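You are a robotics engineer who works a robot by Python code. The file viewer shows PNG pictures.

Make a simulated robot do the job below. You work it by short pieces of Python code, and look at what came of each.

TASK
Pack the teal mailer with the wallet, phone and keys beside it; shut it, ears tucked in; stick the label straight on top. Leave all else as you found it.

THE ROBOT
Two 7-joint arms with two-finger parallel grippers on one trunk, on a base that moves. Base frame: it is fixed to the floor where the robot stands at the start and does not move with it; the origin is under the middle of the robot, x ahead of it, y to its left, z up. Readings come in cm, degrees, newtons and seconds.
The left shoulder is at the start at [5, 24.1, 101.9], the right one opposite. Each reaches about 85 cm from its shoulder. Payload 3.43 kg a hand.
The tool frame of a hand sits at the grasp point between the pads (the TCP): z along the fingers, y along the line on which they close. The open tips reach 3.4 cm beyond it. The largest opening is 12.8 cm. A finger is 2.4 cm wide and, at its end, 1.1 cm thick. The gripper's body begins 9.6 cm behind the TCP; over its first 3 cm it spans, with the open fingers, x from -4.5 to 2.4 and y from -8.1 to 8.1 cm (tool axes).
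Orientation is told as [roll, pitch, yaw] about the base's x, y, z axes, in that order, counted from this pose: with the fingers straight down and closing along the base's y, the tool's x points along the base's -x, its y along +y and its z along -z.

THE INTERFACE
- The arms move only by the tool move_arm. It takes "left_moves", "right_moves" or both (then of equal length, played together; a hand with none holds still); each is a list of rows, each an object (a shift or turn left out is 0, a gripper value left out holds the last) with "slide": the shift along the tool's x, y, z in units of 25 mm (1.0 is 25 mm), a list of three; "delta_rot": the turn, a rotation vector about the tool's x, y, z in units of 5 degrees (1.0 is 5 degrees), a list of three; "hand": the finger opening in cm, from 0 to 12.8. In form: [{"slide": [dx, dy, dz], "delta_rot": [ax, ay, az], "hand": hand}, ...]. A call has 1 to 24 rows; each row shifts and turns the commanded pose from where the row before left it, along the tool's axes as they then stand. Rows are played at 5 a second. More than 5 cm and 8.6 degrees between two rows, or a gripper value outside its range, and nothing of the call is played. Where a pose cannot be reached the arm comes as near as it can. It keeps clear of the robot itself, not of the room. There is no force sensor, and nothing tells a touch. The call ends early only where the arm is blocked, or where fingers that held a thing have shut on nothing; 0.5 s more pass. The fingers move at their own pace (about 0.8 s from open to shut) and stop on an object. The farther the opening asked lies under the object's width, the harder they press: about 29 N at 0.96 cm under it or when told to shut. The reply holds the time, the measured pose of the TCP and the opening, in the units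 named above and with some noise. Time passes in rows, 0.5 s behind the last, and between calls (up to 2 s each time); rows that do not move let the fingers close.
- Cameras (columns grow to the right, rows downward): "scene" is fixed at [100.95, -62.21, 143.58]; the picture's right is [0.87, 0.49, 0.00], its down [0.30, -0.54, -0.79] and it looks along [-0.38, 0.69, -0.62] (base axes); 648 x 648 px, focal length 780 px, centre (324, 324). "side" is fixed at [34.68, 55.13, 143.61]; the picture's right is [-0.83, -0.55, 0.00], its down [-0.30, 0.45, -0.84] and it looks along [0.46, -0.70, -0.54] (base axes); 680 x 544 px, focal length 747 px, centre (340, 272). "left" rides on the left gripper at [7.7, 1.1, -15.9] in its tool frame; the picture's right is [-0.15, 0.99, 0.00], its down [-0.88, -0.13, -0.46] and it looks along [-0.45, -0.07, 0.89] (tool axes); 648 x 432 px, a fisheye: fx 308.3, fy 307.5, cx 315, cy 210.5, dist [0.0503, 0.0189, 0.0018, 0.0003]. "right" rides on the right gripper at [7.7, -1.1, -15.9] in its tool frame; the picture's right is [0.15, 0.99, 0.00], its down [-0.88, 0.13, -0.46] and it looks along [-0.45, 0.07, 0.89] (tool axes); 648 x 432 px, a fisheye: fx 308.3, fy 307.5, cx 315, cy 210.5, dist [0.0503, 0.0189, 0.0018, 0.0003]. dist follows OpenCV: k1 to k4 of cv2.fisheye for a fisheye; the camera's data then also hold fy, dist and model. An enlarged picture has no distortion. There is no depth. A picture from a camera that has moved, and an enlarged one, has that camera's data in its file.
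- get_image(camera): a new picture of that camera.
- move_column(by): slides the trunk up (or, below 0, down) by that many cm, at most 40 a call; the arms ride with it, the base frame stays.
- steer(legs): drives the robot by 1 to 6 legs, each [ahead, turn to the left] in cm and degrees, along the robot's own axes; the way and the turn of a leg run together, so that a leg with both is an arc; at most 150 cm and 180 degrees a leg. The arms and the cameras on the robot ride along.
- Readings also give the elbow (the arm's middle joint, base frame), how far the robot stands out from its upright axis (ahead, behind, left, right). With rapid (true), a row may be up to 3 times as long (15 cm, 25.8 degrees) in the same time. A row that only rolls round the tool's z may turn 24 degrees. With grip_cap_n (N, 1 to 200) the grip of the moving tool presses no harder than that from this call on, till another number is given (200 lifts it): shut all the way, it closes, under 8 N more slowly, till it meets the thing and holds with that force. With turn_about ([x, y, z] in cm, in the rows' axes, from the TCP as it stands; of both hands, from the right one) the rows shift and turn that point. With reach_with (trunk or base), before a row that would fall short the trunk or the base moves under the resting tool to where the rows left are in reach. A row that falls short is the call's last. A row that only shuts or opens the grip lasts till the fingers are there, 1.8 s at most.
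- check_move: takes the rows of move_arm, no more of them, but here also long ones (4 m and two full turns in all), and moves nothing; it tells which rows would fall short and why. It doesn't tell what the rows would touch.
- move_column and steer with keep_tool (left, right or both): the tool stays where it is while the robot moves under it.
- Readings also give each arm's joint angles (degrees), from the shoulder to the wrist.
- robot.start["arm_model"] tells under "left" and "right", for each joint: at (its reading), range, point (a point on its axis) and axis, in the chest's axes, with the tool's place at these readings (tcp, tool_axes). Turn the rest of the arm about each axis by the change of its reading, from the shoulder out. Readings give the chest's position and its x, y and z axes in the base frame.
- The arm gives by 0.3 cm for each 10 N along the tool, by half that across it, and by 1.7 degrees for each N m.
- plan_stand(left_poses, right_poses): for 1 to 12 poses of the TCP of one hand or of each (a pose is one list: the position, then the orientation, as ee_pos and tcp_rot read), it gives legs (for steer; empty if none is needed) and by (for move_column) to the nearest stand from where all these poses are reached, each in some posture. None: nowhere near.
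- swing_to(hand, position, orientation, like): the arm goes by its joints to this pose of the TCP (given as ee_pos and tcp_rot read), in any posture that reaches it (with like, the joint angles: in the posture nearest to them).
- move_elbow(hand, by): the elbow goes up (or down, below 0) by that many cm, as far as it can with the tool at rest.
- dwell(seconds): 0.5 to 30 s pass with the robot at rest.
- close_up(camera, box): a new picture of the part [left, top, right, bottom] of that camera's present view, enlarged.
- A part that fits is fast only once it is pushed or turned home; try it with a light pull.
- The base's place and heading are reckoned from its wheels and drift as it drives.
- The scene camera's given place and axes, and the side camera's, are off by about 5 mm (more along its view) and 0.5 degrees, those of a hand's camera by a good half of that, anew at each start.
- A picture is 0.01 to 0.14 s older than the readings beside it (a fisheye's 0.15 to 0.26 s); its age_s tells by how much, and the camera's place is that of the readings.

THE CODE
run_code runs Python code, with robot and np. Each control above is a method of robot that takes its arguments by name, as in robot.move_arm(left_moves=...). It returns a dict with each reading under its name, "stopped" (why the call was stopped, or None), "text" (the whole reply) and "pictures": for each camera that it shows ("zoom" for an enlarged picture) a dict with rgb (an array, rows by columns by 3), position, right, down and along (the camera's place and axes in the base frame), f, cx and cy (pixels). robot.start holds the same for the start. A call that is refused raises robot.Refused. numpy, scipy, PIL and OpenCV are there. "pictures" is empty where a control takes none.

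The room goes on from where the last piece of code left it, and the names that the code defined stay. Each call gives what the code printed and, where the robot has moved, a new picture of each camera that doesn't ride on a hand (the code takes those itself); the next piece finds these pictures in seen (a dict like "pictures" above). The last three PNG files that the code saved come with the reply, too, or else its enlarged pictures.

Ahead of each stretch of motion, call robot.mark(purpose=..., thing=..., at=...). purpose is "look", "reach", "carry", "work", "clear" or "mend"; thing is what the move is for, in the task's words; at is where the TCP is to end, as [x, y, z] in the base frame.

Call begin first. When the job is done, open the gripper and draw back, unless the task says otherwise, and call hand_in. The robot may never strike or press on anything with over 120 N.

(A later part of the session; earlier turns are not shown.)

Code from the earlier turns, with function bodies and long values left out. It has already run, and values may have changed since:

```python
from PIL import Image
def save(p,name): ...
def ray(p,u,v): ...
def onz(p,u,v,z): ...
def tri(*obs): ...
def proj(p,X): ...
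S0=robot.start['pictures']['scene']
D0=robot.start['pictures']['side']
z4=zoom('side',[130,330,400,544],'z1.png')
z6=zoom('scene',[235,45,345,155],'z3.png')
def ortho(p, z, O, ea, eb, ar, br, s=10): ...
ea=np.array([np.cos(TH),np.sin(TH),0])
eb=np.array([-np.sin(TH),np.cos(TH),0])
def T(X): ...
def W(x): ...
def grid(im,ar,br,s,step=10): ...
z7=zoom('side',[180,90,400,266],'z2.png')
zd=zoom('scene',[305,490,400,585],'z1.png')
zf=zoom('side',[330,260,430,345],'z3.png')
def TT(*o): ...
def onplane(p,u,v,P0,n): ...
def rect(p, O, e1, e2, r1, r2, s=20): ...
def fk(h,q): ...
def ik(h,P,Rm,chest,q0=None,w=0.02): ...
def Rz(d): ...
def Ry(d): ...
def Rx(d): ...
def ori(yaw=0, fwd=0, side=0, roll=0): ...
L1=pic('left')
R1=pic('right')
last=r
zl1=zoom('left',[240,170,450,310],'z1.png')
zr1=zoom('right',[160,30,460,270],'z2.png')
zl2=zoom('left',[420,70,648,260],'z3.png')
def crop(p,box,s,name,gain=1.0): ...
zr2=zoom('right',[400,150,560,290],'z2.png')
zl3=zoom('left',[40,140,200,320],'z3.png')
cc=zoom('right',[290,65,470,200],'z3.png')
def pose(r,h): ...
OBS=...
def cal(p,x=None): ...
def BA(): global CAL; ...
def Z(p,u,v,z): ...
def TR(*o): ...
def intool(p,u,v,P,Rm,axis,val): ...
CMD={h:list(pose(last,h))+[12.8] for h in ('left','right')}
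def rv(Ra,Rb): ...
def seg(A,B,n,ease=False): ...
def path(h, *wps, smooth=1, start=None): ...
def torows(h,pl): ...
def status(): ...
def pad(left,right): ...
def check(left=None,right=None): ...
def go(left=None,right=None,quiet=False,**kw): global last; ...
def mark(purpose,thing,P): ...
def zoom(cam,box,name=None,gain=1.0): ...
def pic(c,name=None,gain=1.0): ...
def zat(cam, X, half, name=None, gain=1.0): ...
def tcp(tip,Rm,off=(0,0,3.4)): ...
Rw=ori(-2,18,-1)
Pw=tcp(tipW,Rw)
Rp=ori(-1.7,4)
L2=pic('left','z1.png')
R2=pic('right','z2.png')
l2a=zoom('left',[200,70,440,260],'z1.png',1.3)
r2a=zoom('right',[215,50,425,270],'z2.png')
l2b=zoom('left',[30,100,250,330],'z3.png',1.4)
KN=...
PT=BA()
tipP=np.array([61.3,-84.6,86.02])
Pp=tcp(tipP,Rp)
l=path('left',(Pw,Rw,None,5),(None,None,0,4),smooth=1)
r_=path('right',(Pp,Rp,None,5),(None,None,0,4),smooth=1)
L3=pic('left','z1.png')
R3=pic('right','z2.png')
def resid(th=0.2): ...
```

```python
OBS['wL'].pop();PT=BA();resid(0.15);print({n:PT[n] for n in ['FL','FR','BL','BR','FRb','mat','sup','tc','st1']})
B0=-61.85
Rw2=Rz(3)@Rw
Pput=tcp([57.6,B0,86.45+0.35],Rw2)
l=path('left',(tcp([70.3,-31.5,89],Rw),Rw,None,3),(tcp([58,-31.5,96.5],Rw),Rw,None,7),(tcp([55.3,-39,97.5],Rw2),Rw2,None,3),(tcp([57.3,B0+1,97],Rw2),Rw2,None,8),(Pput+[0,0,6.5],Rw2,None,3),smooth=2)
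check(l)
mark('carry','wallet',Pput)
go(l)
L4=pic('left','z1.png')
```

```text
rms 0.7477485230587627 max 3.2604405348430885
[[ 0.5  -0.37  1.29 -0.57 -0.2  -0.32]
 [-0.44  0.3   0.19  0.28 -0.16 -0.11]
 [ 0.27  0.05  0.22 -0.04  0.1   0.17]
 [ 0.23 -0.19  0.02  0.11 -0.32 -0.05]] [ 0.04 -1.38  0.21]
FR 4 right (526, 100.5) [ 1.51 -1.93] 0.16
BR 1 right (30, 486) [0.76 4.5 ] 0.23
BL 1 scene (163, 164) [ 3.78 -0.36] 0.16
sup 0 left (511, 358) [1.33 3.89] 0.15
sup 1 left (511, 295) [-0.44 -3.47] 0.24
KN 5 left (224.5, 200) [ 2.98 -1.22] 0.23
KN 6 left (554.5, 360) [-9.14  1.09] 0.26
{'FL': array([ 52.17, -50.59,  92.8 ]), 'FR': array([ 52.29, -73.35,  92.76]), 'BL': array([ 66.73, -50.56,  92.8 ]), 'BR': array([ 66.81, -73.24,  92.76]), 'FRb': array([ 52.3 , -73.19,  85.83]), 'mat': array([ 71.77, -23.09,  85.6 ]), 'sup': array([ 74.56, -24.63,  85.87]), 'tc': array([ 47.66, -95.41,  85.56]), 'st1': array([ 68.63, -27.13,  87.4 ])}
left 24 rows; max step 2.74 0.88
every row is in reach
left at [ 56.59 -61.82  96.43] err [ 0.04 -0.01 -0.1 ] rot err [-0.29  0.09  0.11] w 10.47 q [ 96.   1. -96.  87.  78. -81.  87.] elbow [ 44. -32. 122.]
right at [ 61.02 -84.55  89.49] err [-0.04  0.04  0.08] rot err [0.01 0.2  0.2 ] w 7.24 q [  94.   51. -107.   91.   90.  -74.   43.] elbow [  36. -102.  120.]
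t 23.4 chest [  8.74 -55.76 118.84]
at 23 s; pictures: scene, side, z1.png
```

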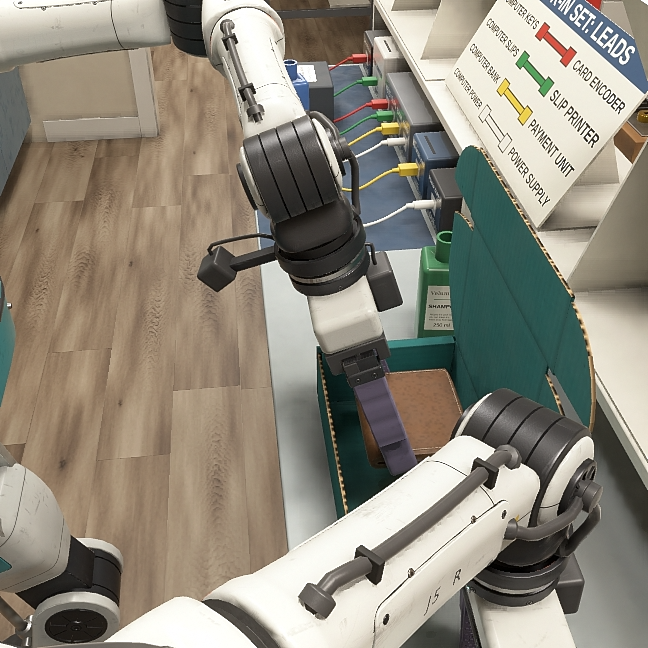

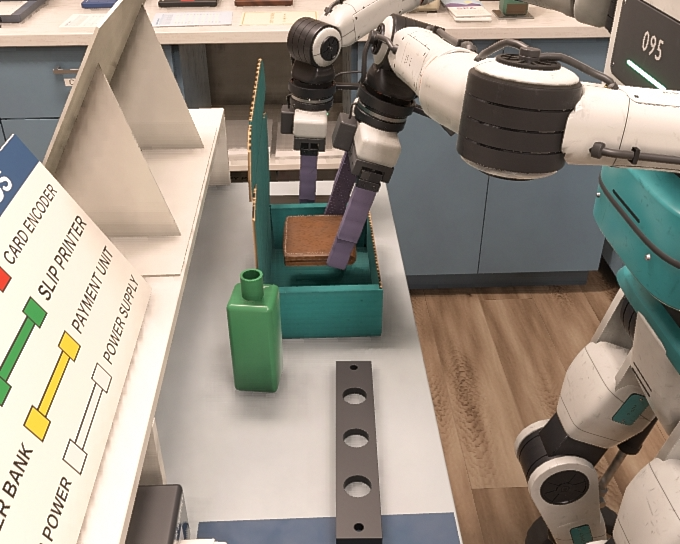

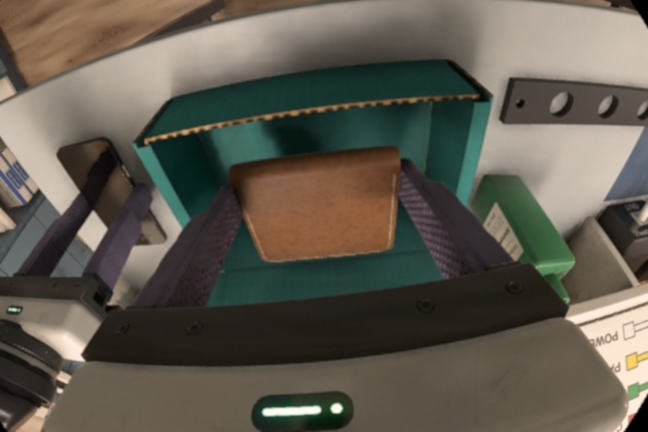

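```python
l4a=zoom('left',[410,45,510,135],'z1.png',2.0);l4b=zoom('left',[120,85,200,165],'z2.png',2.0);s4=zoom('side',[255,190,395,302],'z3.png')
print(TR((L4,264,262),(dict(seen['side'],cam='side'),286,216)),TR((L4,392,250),(dict(seen['side'],cam='side'),284,253)))
```

```text
(array([ 64.15, -66.98,  94.3 ]), [0.02, 0.02]) (array([ 64.1 , -56.67,  94.54]), [0.09, 0.09])
at 23 s; pictures: z1.png, z2.png, z3.png
```

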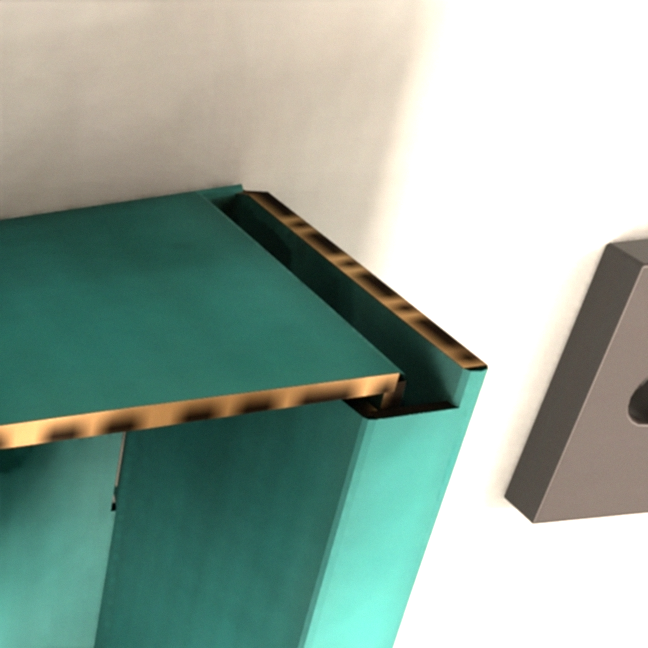

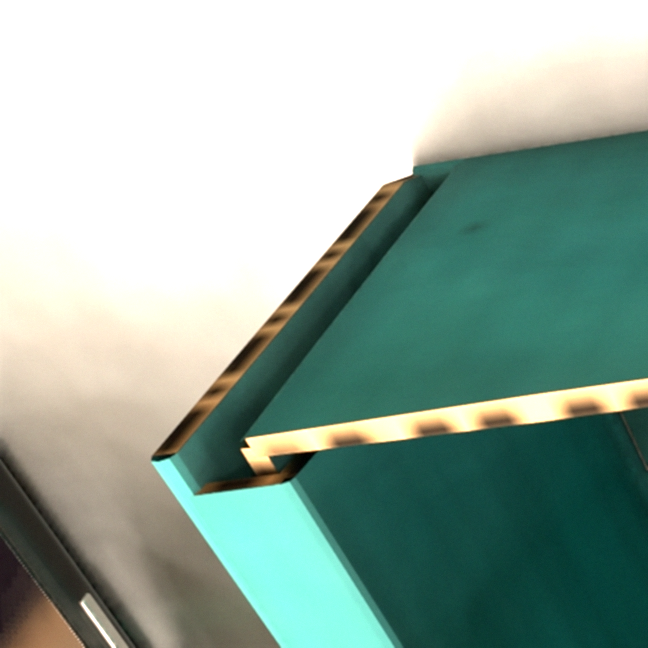

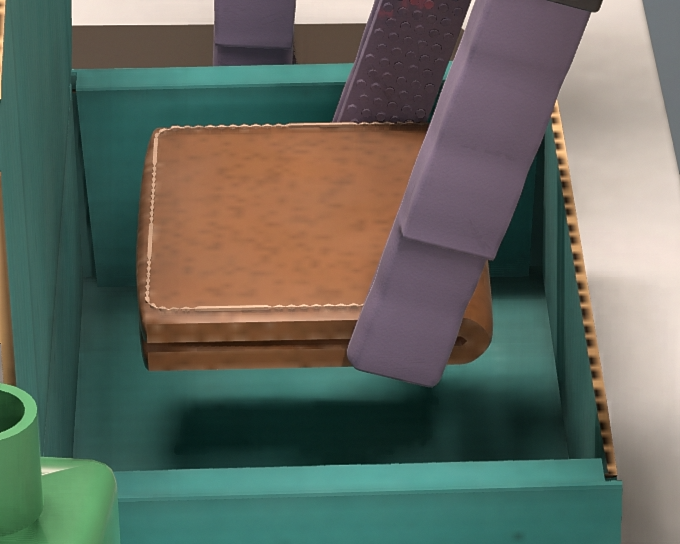

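```python
for nm,p,u,v in [('L outer',l4a,489,369),('L slot out',l4a,461,369),('L slot in',l4a,407,380),('L fw end',l4a,399,374),('L inner wall',l4a,352,416),('R outer',l4b,151,461),('R slot out',l4b,175,455),('R slot in',l4b,240,447),('R fw end',l4b,245,438),('R inner',l4b,297,478)]:
    print(nm,Z(p,u,v,92.8 if 'out' in nm or 'inner' in nm else 92.55))
mark('carry','wallet',Pput)
go(path('left',(Pput+[0,0,0.8],None,None,4),(Pput,None,None,2),(None,None,11.8,3),smooth=0),quiet=True)
Rlook=ori(-90,12);Plook=np.array([67.5,-36.5,109])
l=path('left',(Pput+[-1,0,10],Rw2,None,4),([56,-44,107],ori(-30,12),6,6),(Plook,Rlook,4,9),smooth=2)
Rp2=Rz(92)@Rp;Pp2=tcp([58.8,B0,88.35],Rp2)
r_=path('right',(None,None,None,3),(tcp([60.5,-84.6,90],Rp),Rp,None,3),(tcp([56.5,-83,97],Rz(15)@Rp),Rz(15)@Rp,None,4),(tcp([57.5,B0-2,97.5],Rz(88)@Rp),Rz(88)@Rp,None,10),(Pp2+[0,0,5.5],Rp2,None,4),smooth=2)
check(l,r_)
mark('carry','phone',Pp2)
go(l,r_)
L5=pic('left','z1.png',1.4);R5=pic('right','z2.png')
```

```text
L outer [ 52.27 -50.24  92.8 ]
L slot out [ 52.23 -50.56  92.8 ]
L slot in [ 52.39 -51.    92.55]
L fw end [ 52.31 -51.12  92.55]
L inner wall [ 52.62 -51.67  92.8 ]
R outer [ 52.4  -73.36  92.8 ]
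R slot out [ 52.37 -73.08  92.8 ]
R slot in [ 52.5  -72.58  92.55]
R fw end [ 52.41 -72.48  92.55]
R inner [ 52.78 -72.04  92.8 ]
left 24 rows; max step 3.19 6.67
right 24 rows; max step 2.0 7.3
every row is in reach
STOPPED stopped in row 7 (right hand): the held thing left the tool; the commanded pose is now the measured one
t: 27.4
left_ee_pos: [76.9, -11.24, 103.01]
left_tcp_rot: [-0.5, -15.5, 23.6]
left_gripper_width: 6.04
left_joint angles: [101.6, 16.8, -90.6, 98.4, 87.2, -85.0, 68.1]
left_elbow: [48.21, 5.98, 124.58]
right_ee_pos: [97.84, -33.43, 94.53]
right_tcp_rot: [0.1, -4.2, 37.2]
right_gripper_width: 0.0
right_joint angles: [101.5, 54.3, -106.6, 96.5, 93.0, -78.9, 41.8]
right_elbow: [88.47, -63.24, 122.15]
left joints allow a turn about the tool's z of: [240.0, -100.0]
right joints allow a turn about the tool's z of: [130.0, -210.0]
trunk travel left (down, up): [-35.8, 4.3]
robot x, y, heading: [40.14, -39.99, 37.6]
stands out: [53.7, 28.0, 36.2, 55.0]
chest position: [39.79, -39.85, 118.67]
chest axes: [[0.7928, 0.6095, 0.0], [-0.6095, 0.7928, -0.0001], [-0.0001, 0.0001, 1.0]]
stopped in row 7 (right hand): the held thing left the tool; the commanded pose is now the measured one
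left at [ 55.8  -54.1  103.01] err [-11.7  -17.6   -5.99] rot err [-3.27 -1.97 77.65] w 6.04 q [102.  17. -91.  98.  87. -85.  68.] elbow [ 43. -23. 125.]
right at [ 59.8  -84.35  94.53] err [  1.   -22.26  -2.71] rot err [  0.24  -0.08 -88.89] w 0.0 q [ 102.   54. -107.   96.   93.  -79.   42.] elbow [  35. -103.  122.]
t 27.4 chest [  8.96 -55.6  118.67]
Traceback (most recent call last):
  File "code24", line 12, in <module>
    go(l,r_)
    ~~^^^^^^
  File "code17", line 62, in go
    raise RuntimeError('stopped')
RuntimeError: stopped
at 27 s; pictures: scene, side
```

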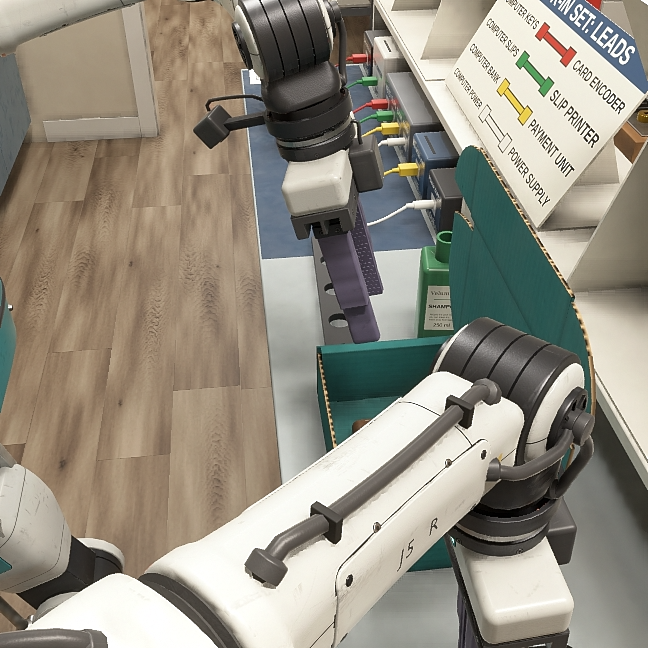

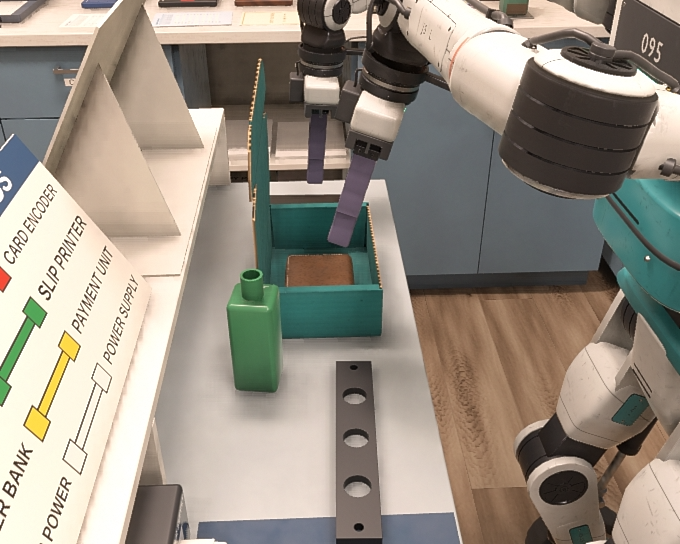

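```python
CMD['left'][2]=6;CMD['right'][2]=0
R5=pic('right','z1.png');L5=pic('left','z2.png',1.3);l5a=zat('left',[61,-83,87],13,'z3.png',1.3)
```

```text
at 27 s; pictures: z1.png, z2.png, z3.png
```

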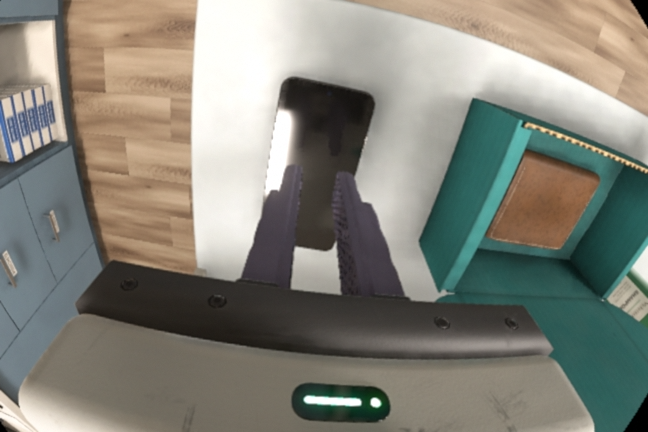

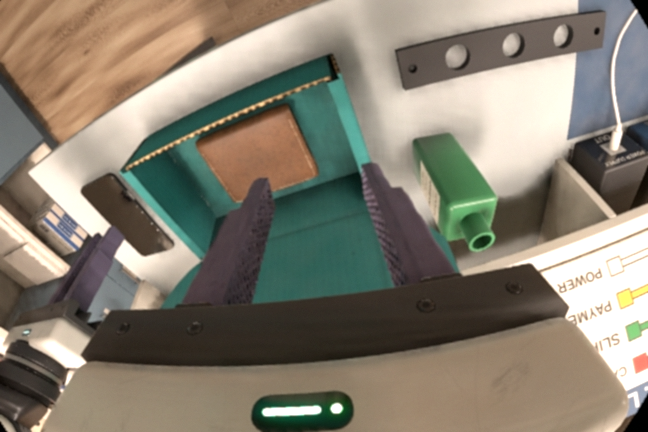

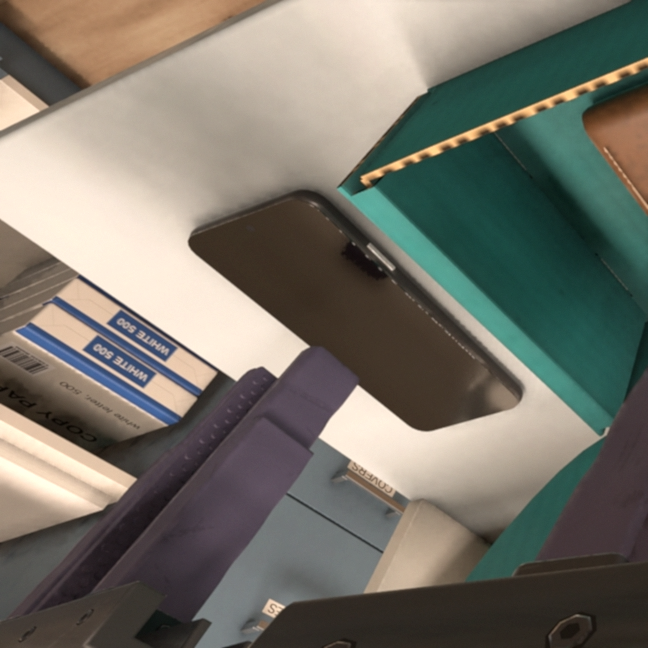

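```python
print('phone',[Z(R5,u,v,86.5) for u,v in [(281,73),(378,93),(334,251)]])
print('button',TR((l5a,381,257),(r2a,451,284),(zl3,377,191),(zr1,236,266)))
print('table corner',TR((L5,29,172),(zr1,69,92),(zl3,90,53),(z7,634,277)))
print('FRb',TR((R5,474,98),(l5a,428,90),(l4b,414,167),(R3,513,84)))
print('FR',TR((R5,519,119.5),(l5a,336,188),(l4b,151,461),(R3,586,108)))
print('FLb',TR((l4a,242,184),(zf,345,487)))
print(proj(cal(R2),W([54,-88,86.5])))
```

```text
phone [array([ 53.62, -88.23,  86.5 ]), array([ 53.8 , -80.88,  86.5 ]), array([ 69.1 , -81.18,  86.5 ])]
button (array([ 58.36, -80.99,  86.24]), [0.11, 0.12, 0.09, 0.11])
table corner (array([ 47.75, -95.39,  85.5 ]), [0.3, 0.06, 0.15, 0.11])
FRb (array([ 52.33, -72.95,  85.99]), [0.06, 0.16, 0.06, 0.15])
FR (array([ 52.25, -73.18,  92.92]), [0.06, 0.15, 0.09, 0.18])
FLb (array([ 52.26, -50.47,  85.83]), [0.01, 0.01])
[278.47  70.79]
at 27 s; pictures: none, as the robot has not moved
```

```python
Rp=ori(-1.4,0.5);Pp=tcp([61.35,-84.65,85.65],Rp)
l=path('left',([56.5,-44,107],ori(-35,12),None,4),(Plook,Rlook,4,9),smooth=2)
r_=path('right',(Pp+[-0.3,0,3],Rp,9,5),(Pp+[0,0,0.5],Rp,None,3),(Pp,Rp,None,2),(None,None,None,1),(None,None,0,4),smooth=1)
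check(l,r_)
mark('mend','phone',Pp)
go(l,r_)
L6=pic('left','z1.png',1.5);R6=pic('right','z2.png')
```

```text
left 15 rows; max step 2.72 6.11
right 15 rows; max step 0.84 0.93
every row is in reach
left at [ 67.34 -36.5  109.05] err [-0.16  0.    0.05] rot err [0.1  0.2  0.06] w 4.05 q [ 100.   24.  -80.   55.  100. -100.  -58.] elbow [ 41. -19. 124.]
right at [ 61.17 -84.7   89.37] err [-0.15 -0.05  0.32] rot err [-0.01 -0.4  -0.1 ] w 7.24 q [  95.   49. -107.   87.   93.  -76.   40.] elbow [  37. -101.  120.]
t 30.8 chest [  8.82 -55.68 118.79]
at 31 s; pictures: scene, side, z1.png, z2.png
```

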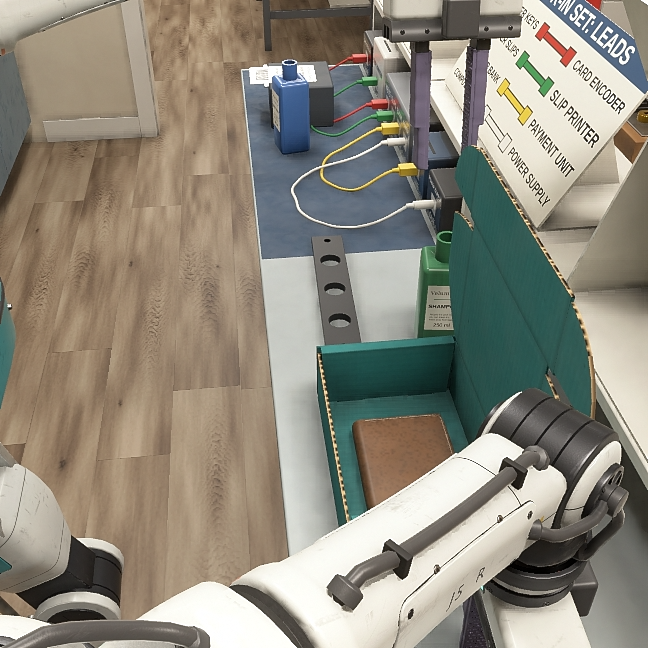

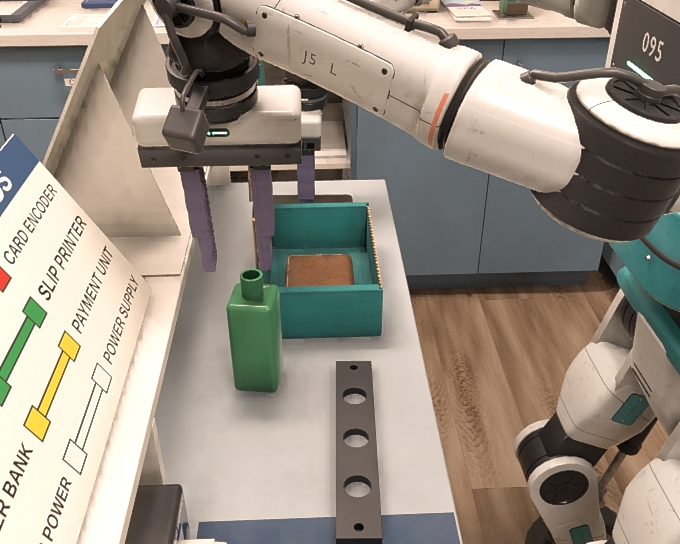

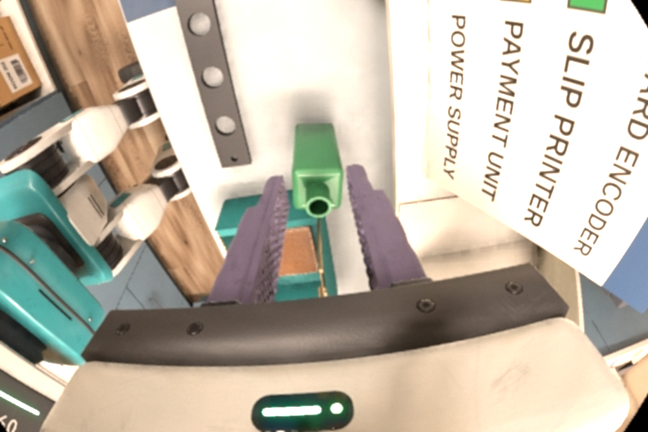

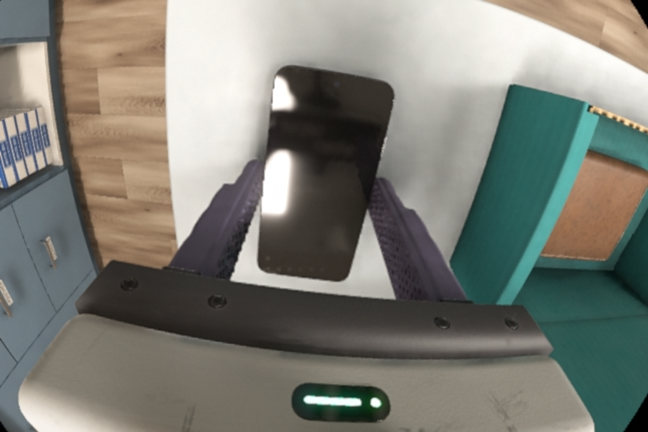

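```python
l6a=zoom('left',[270,170,410,310],'z1.png',1.2)
r6a=zoom('right',[215,50,435,295])
mark('carry','phone',Pp+[0,0,1.5])
go(right=path('right',(Pp+[0,0,0.5],None,None,2),(Pp+[0,0,1.5],None,None,2),smooth=0))
r7a=zoom('right',[215,50,435,295],'z2.png',1.2);s7=zoom('side',[260,150,380,230],'z3.png')
```

```text
left at [ 67.39 -36.52 109.05] err [-0.11 -0.02  0.05] rot err [0.2  0.1  0.18] w 4.05 q [ 100.   25.  -80.   55.  100. -100.  -58.] elbow [ 41. -19. 124.]
right at [ 61.15 -84.67  90.61] err [-0.17 -0.02  0.06] rot err [-0.01 -0.3  -0.1 ] w 7.24 q [  96.   50. -106.   88.   94.  -77.   40.] elbow [  37. -102.  120.]
t 32.0 chest [  8.75 -55.6  118.76]
at 32 s; pictures: scene, side, z1.png, z2.png, z3.png
```

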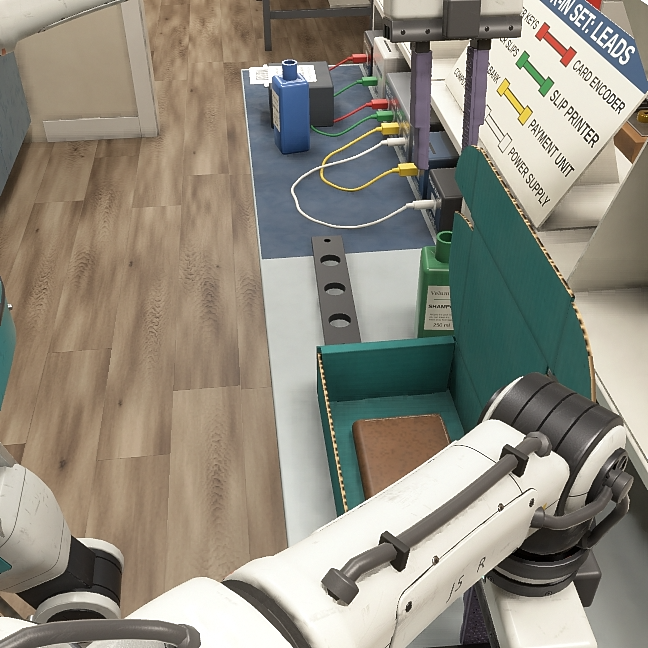

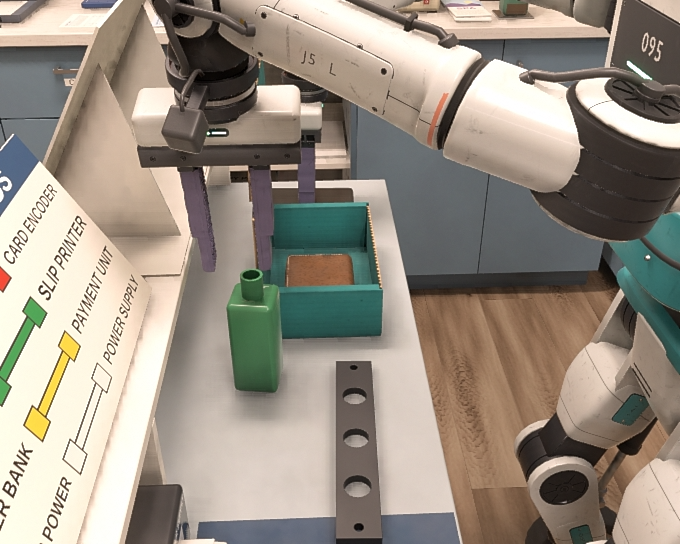

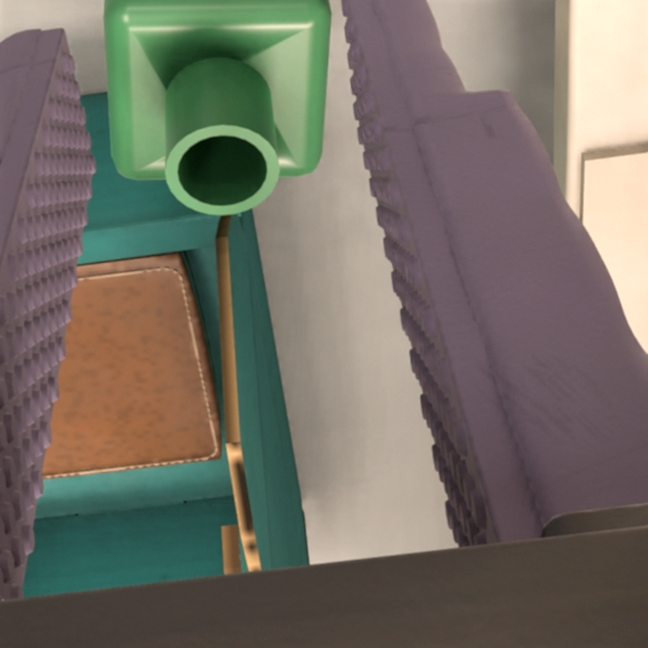

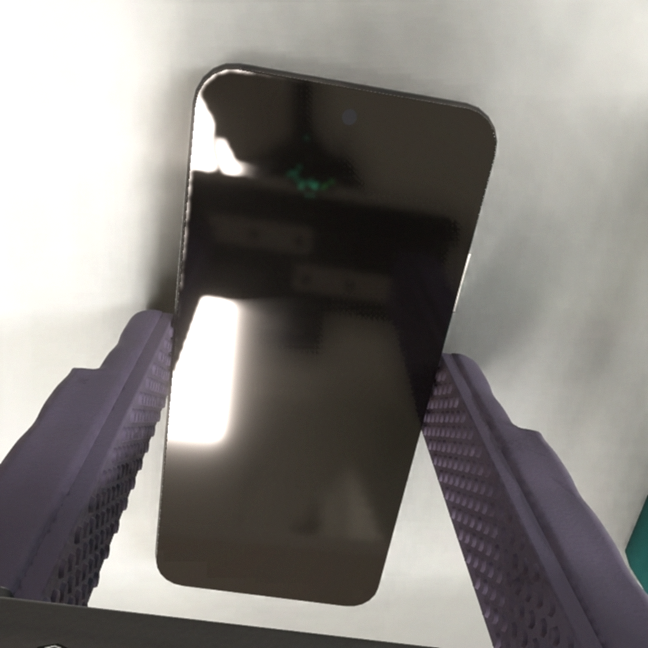

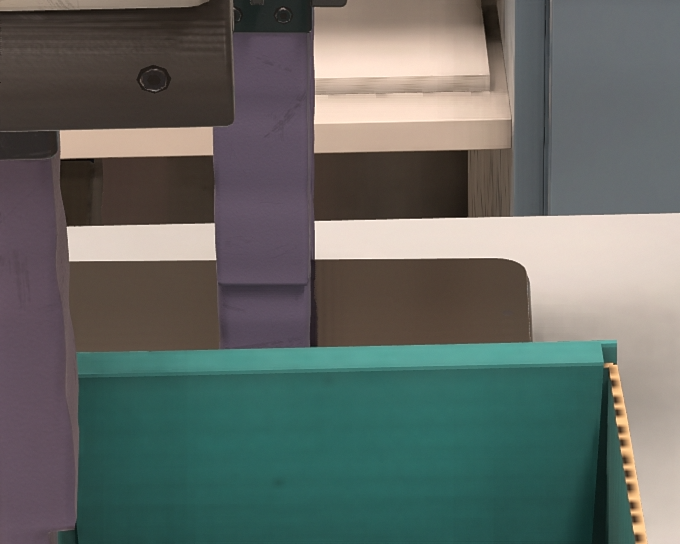

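```python
Rp2=Rz(91.7)@Rp;Pp2=tcp([58.9,B0,88.1],Rp2)
r_=path('right',(tcp([60.3,-84.6,90],Rp),Rp,None,3),(tcp([56.5,-82.5,96.5],Rz(20)@Rp),Rz(20)@Rp,None,5),(tcp([57.8,B0-2,96.5],Rz(88)@Rp),Rz(88)@Rp,None,12),(Pp2+[0,0,5.5],Rp2,None,4),smooth=3)
Rl2=ori(55,15);Pl2=np.array([40,19,118.])
l=path('left',([54,-22,116],ori(-40,10),None,8),(Pl2,Rl2,9,16),smooth=3)
check(l,r_)
mark('carry','phone',Pp2)
go(l,r_)
L7=pic('left','z1.png',1.2);R7=pic('right','z2.png');l7a=zat('left',[56,32,88],16,'z3.png',1.2)
```

```text
left 24 rows; max step 2.71 6.25
right 24 rows; max step 1.56 5.67
every row is in reach
left at [ 39.95  19.   118.02] err [-0.05 -0.    0.02] rot err [-0.06 -0.08  0.27] w 9.01 q [ 137.   81.  -97.   57.   65. -113.   19.] elbow [ 17.  -1. 123.]
right at [ 58.91 -61.85  97.04] err [0.01 0.03 0.04] rot err [-0.2 -0.  -0. ] w 7.24 q [ 98.  21. -98.  85.  98. -85. -26.] elbow [ 44. -88. 123.]
t 37.1 chest [  8.91 -55.65 118.69]
at 37 s; pictures: scene, side, z1.png, z2.png, z3.png
```

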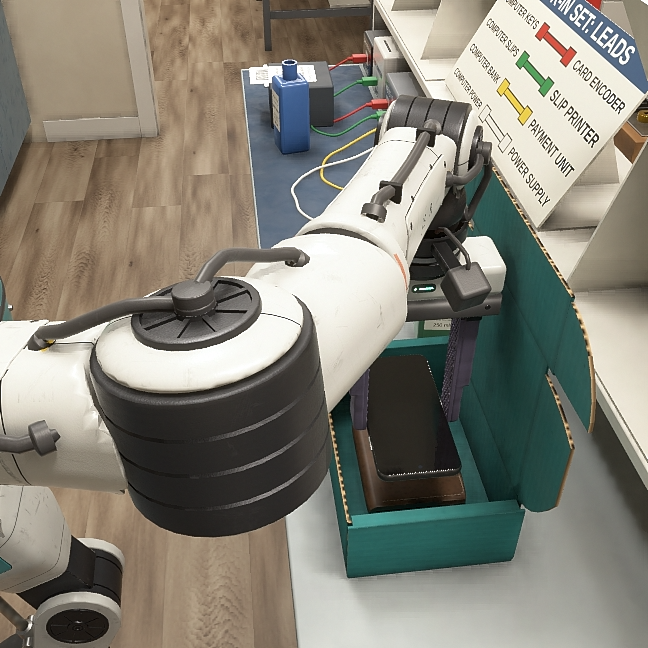

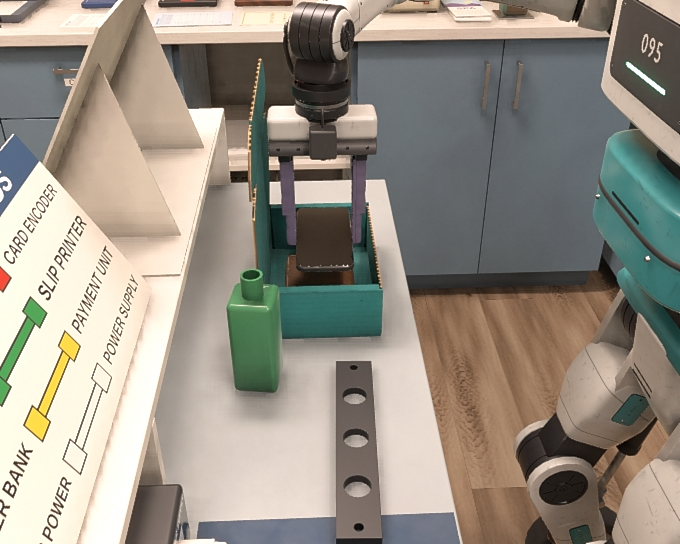

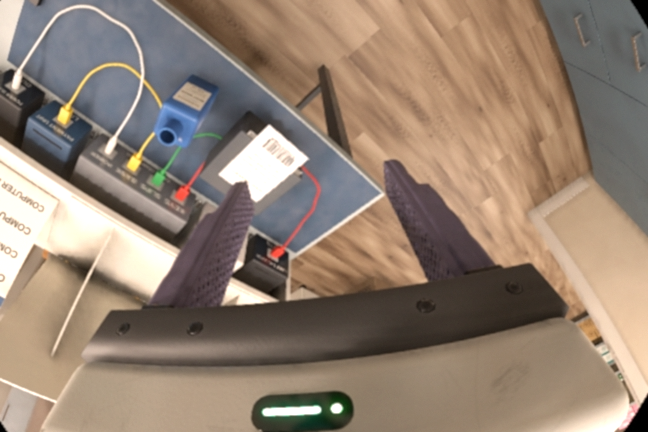

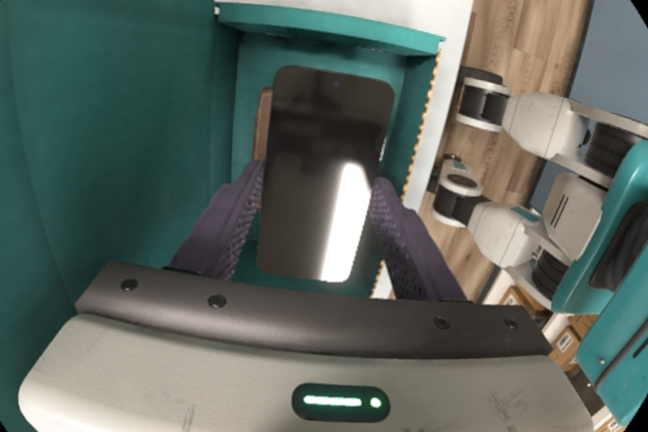

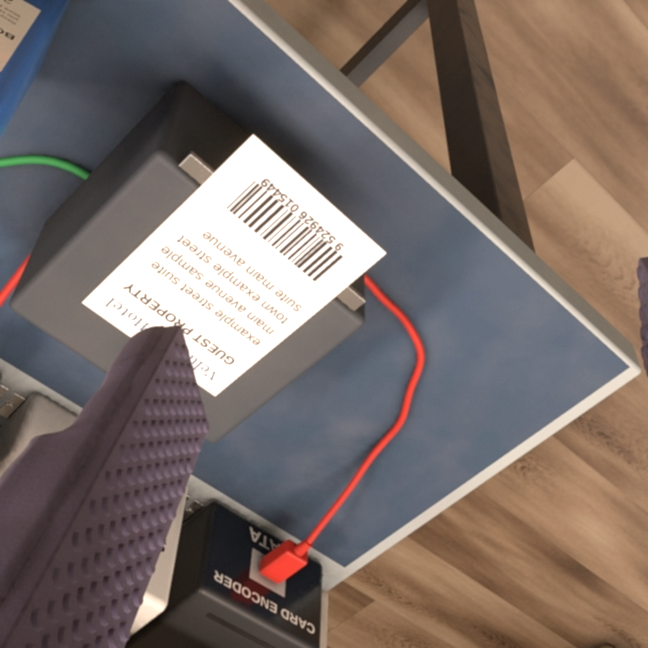

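```python
def gam(p,name,g=0.5): Image.fromarray((255*(p['rgb']/255.)**g).astype(np.uint8)).save(name)
q1=zoom('scene',[500,280,648,648]);gam(q1,'z1.png',0.6)
q2=zoom('side',[0,0,260,300]);gam(q2,'z2.png',1)
q3=zoom('left',[0,0,320,400]);gam(q3,'z3.png',0.8)
print('label',[Z(l7a,u,v,93.3) for u,v in [(253,134),(386,253),(215,395),(82,301)]])
print(TR((l7a,253,134),(z6,89,231),(zl2,585,182)),TR((l7a,386,253),(z6,86,133)),TR((l7a,215,395),(z6,460,119),(zl2,600,320)),TR((l7a,82,301),(z6,481,214),(zl2,508,326)))
```

```text
label [array([48.19, 20.09, 93.3 ]), array([48.24, 27.77, 93.3 ]), array([59.71, 27.74, 93.3 ]), array([59.64, 20.06, 93.3 ])]
(array([48.39, 20.25, 92.78]), [0.02, 0.05, 0.06]) (array([48.58, 28.09, 92.67]), [0.07, 0.07]) (array([60.23, 28.07, 92.72]), [0.08, 0.1, 0.19]) (array([59.98, 20.21, 92.76]), [0.04, 0.06, 0.04])
at 37 s; pictures: z1.png, z2.png, z3.png
```

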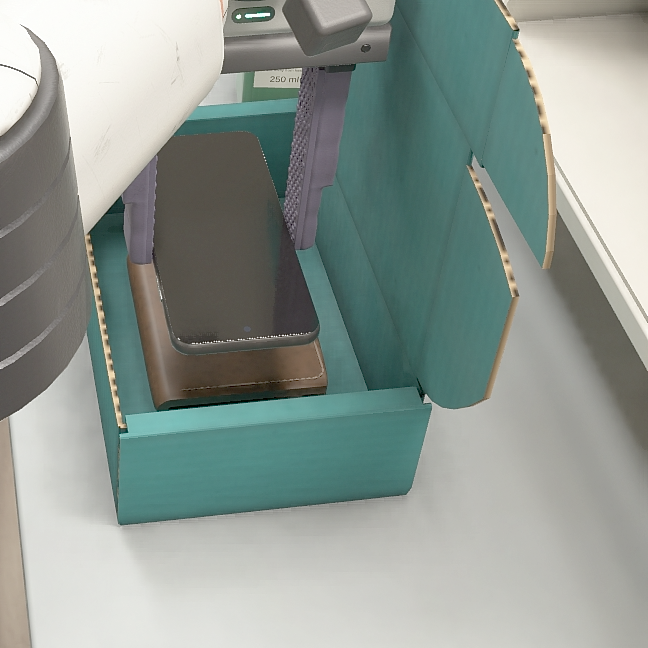

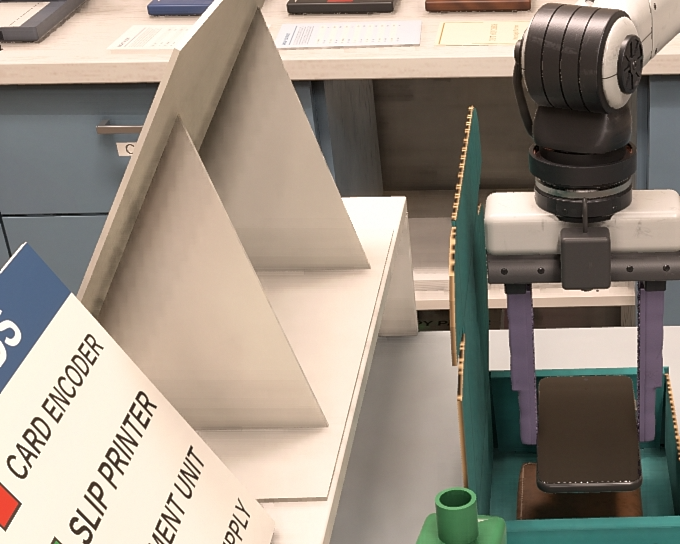

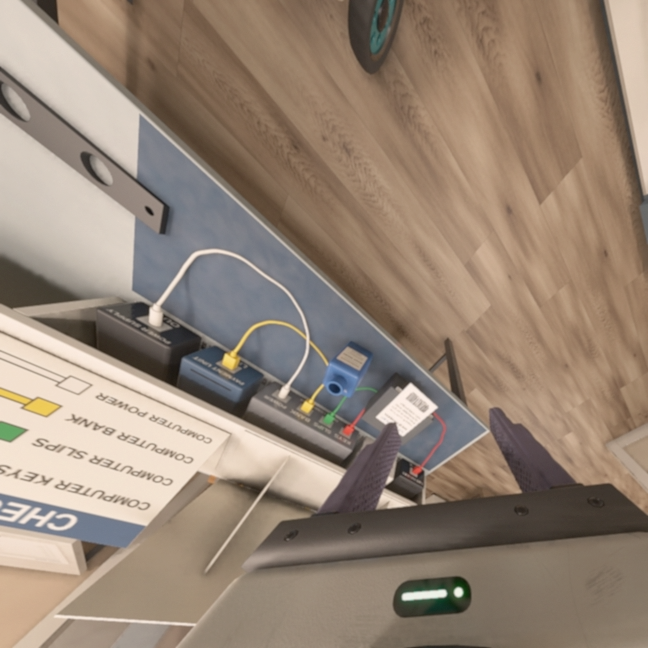

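```python
ar=(60,100);br=(-100,-18)
ims=[grid((255*(ortho(cal(p),86,np.zeros(3),ea,eb,ar,br,6)/255.)**0.6).astype(np.uint8),ar,br,6) for p in (L1,L2,L3,L4,L5,R1,R5,S0,D0,L6)]
Image.fromarray(np.vstack([np.hstack(ims[i:i+2]) for i in range(0,10,2)])).save('z1.png')
```

```text
at 37 s; pictures: z1.png
```

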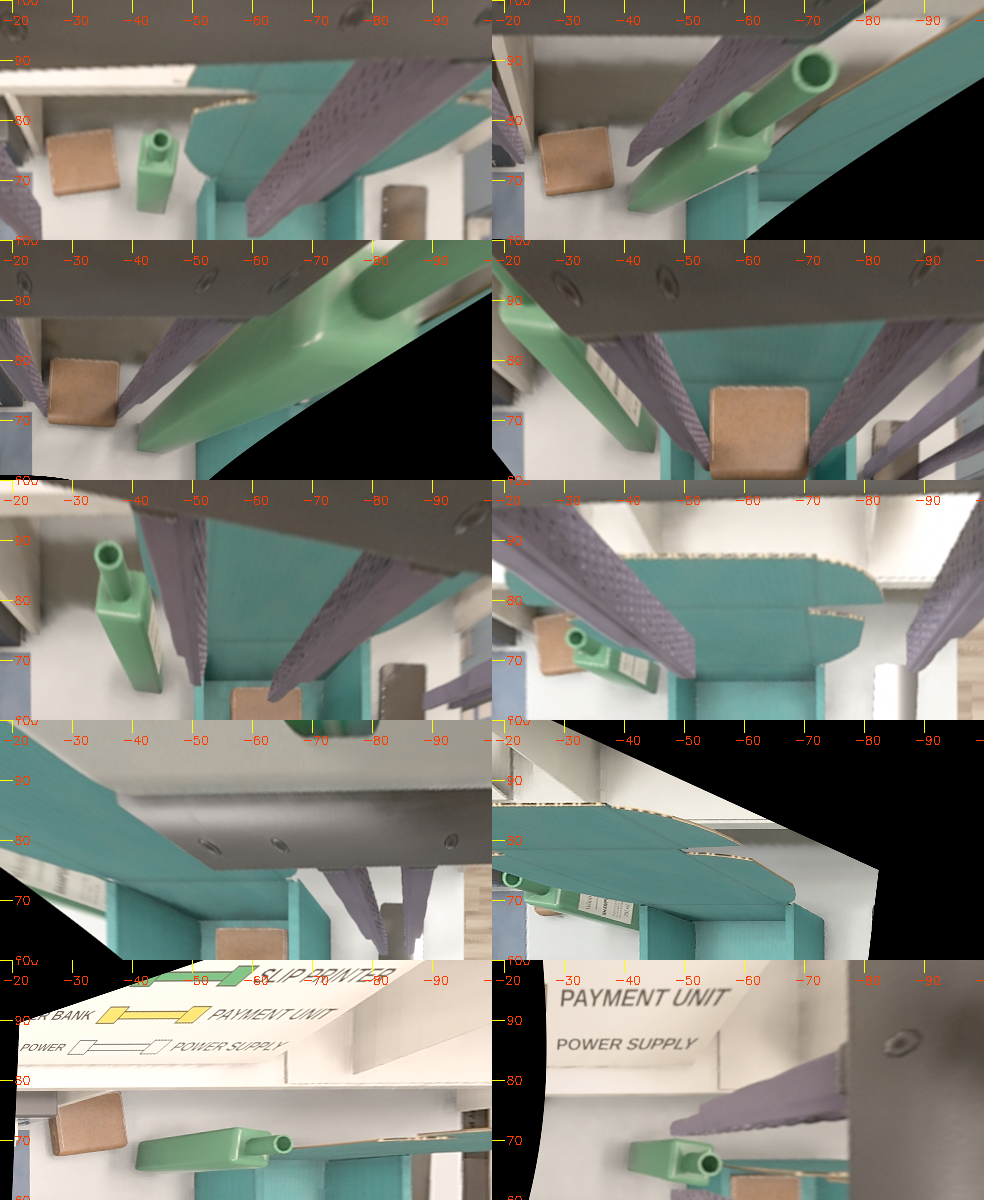

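```python
mark('carry','phone',Pp2)
go(right=path('right',(Pp2+[0,0,0.8],None,None,4),(Pp2,None,None,2),(None,None,8.3,3),smooth=0))
Rl3=ori(45,45);Pl3=np.array([65.5,-88,95.])
r_=path('right',(Pp2+[-1,0,9],None,None,4),([56.5,-78,102],ori(65,25),None,6),([61,-88,98],ori(48,42),12.8,4),(Pl3,Rl3,None,4),smooth=2)
check(right=r_)
mark('look','keys',Pl3)
go(right=r_)
R8=pic('right');gam(R8,'z1.png',0.7);q=zoom('right',[150,150,500,330]);gam(q,'z2.png',0.7)
```

```text
left at [ 39.97  18.95 118.03] err [-0.03 -0.05  0.03] rot err [0.27 0.04 0.15] w 9.01 q [ 137.   81.  -97.   57.   65. -112.   19.] elbow [ 17.  -1. 124.]
right at [ 58.9  -61.7   91.54] err [0.   0.17 0.04] rot err [-0.2 -0.1 -0.1] w 8.27 q [  94.   21. -102.   85.   95.  -80.  -25.] elbow [ 44. -88. 120.]
t 39.4 chest [  8.79 -55.67 118.79]
right 18 rows; max step 2.87 5.98
every row is in reach
left at [ 39.97  18.95 118.04] err [-0.03 -0.05  0.04] rot err [0.27 0.04 0.15] w 9.01 q [ 137.   81.  -97.   57.   65. -112.   19.] elbow [ 17.  -1. 123.]
right at [ 65.3  -88.    95.13] err [-0.2  -0.    0.13] rot err [-0.19  0.09 -0.27] w 12.76 q [ 82.  75. -93.  95. 112. -40. -37.] elbow [  25. -109.  117.]
t 43.5 chest [  8.79 -55.67 118.81]
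at 43 s; pictures: scene, side, z1.png, z2.png
```

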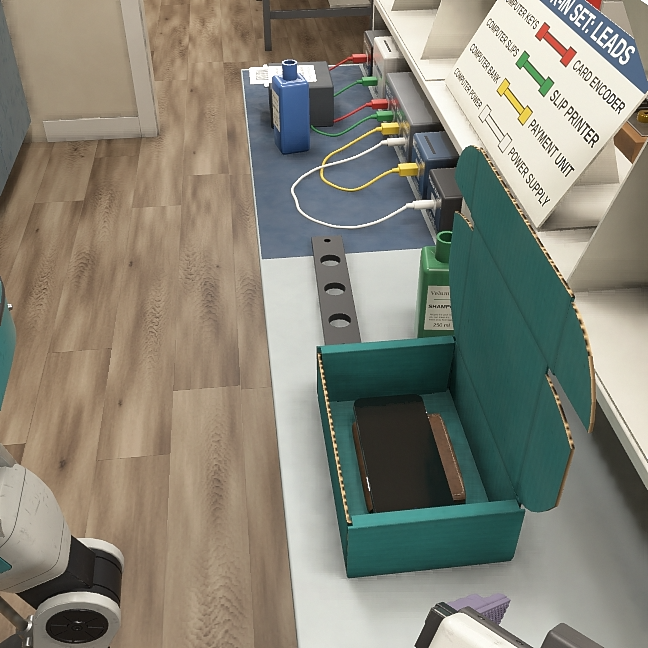

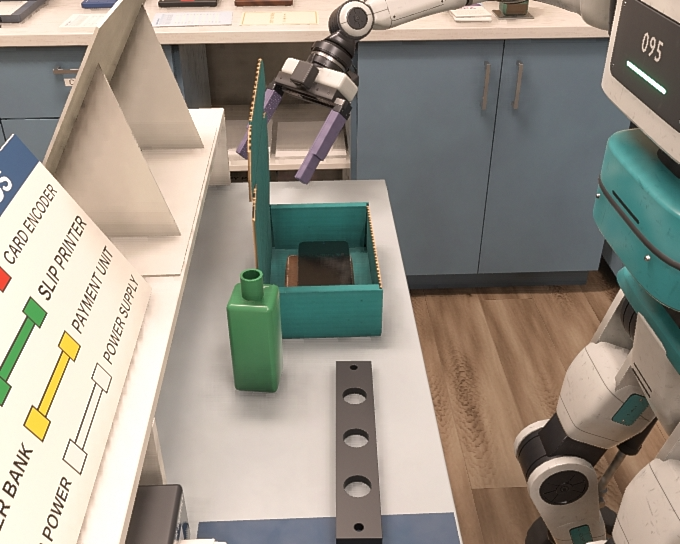

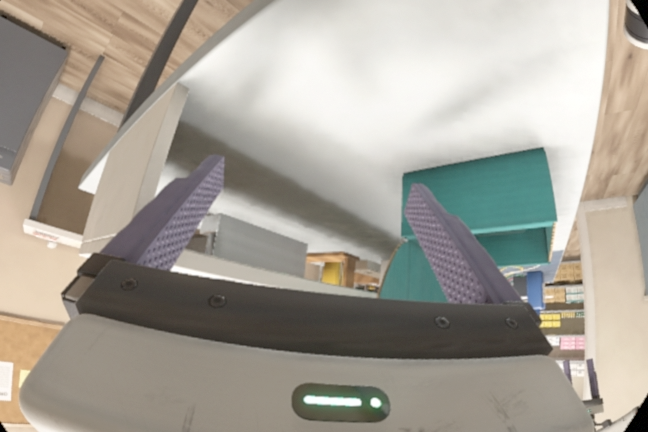

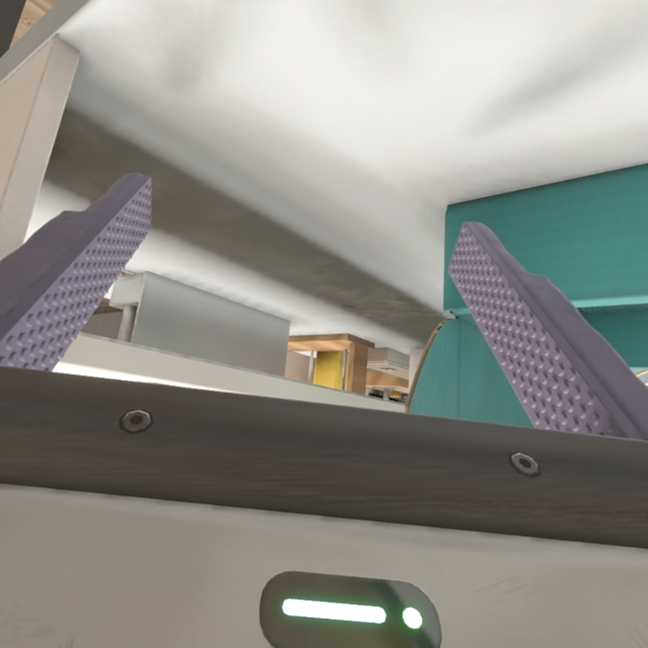

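```python
ar=(40,115);br=(-105,-15)
im=grid((255*(ortho(cal(R8),86,np.zeros(3),ea,eb,ar,br,8)/255.)**0.7).astype(np.uint8),ar,br,8);Image.fromarray(im).save('z1.png')
t=[zoom('left',b)['rgb'] for b in ([0,0,150,150],[80,60,230,210],[150,130,300,280],[220,170,390,340])]
Image.fromarray((255*(np.vstack([np.hstack(t[:2]),np.hstack(t[2:])])/255.)**0.75).astype(np.uint8)).save('z2.png')
t=[zoom('scene',b)['rgb'] for b in ([320,0,480,160],[350,120,510,280],[500,80,648,228],[500,190,648,338])]
Image.fromarray((255*(np.vstack([np.hstack(t[:2]),np.hstack(t[2:])])/255.)**0.85).astype(np.uint8)).save('z3.png')
```

```text
at 43 s; pictures: z1.png, z2.png, z3.png
```

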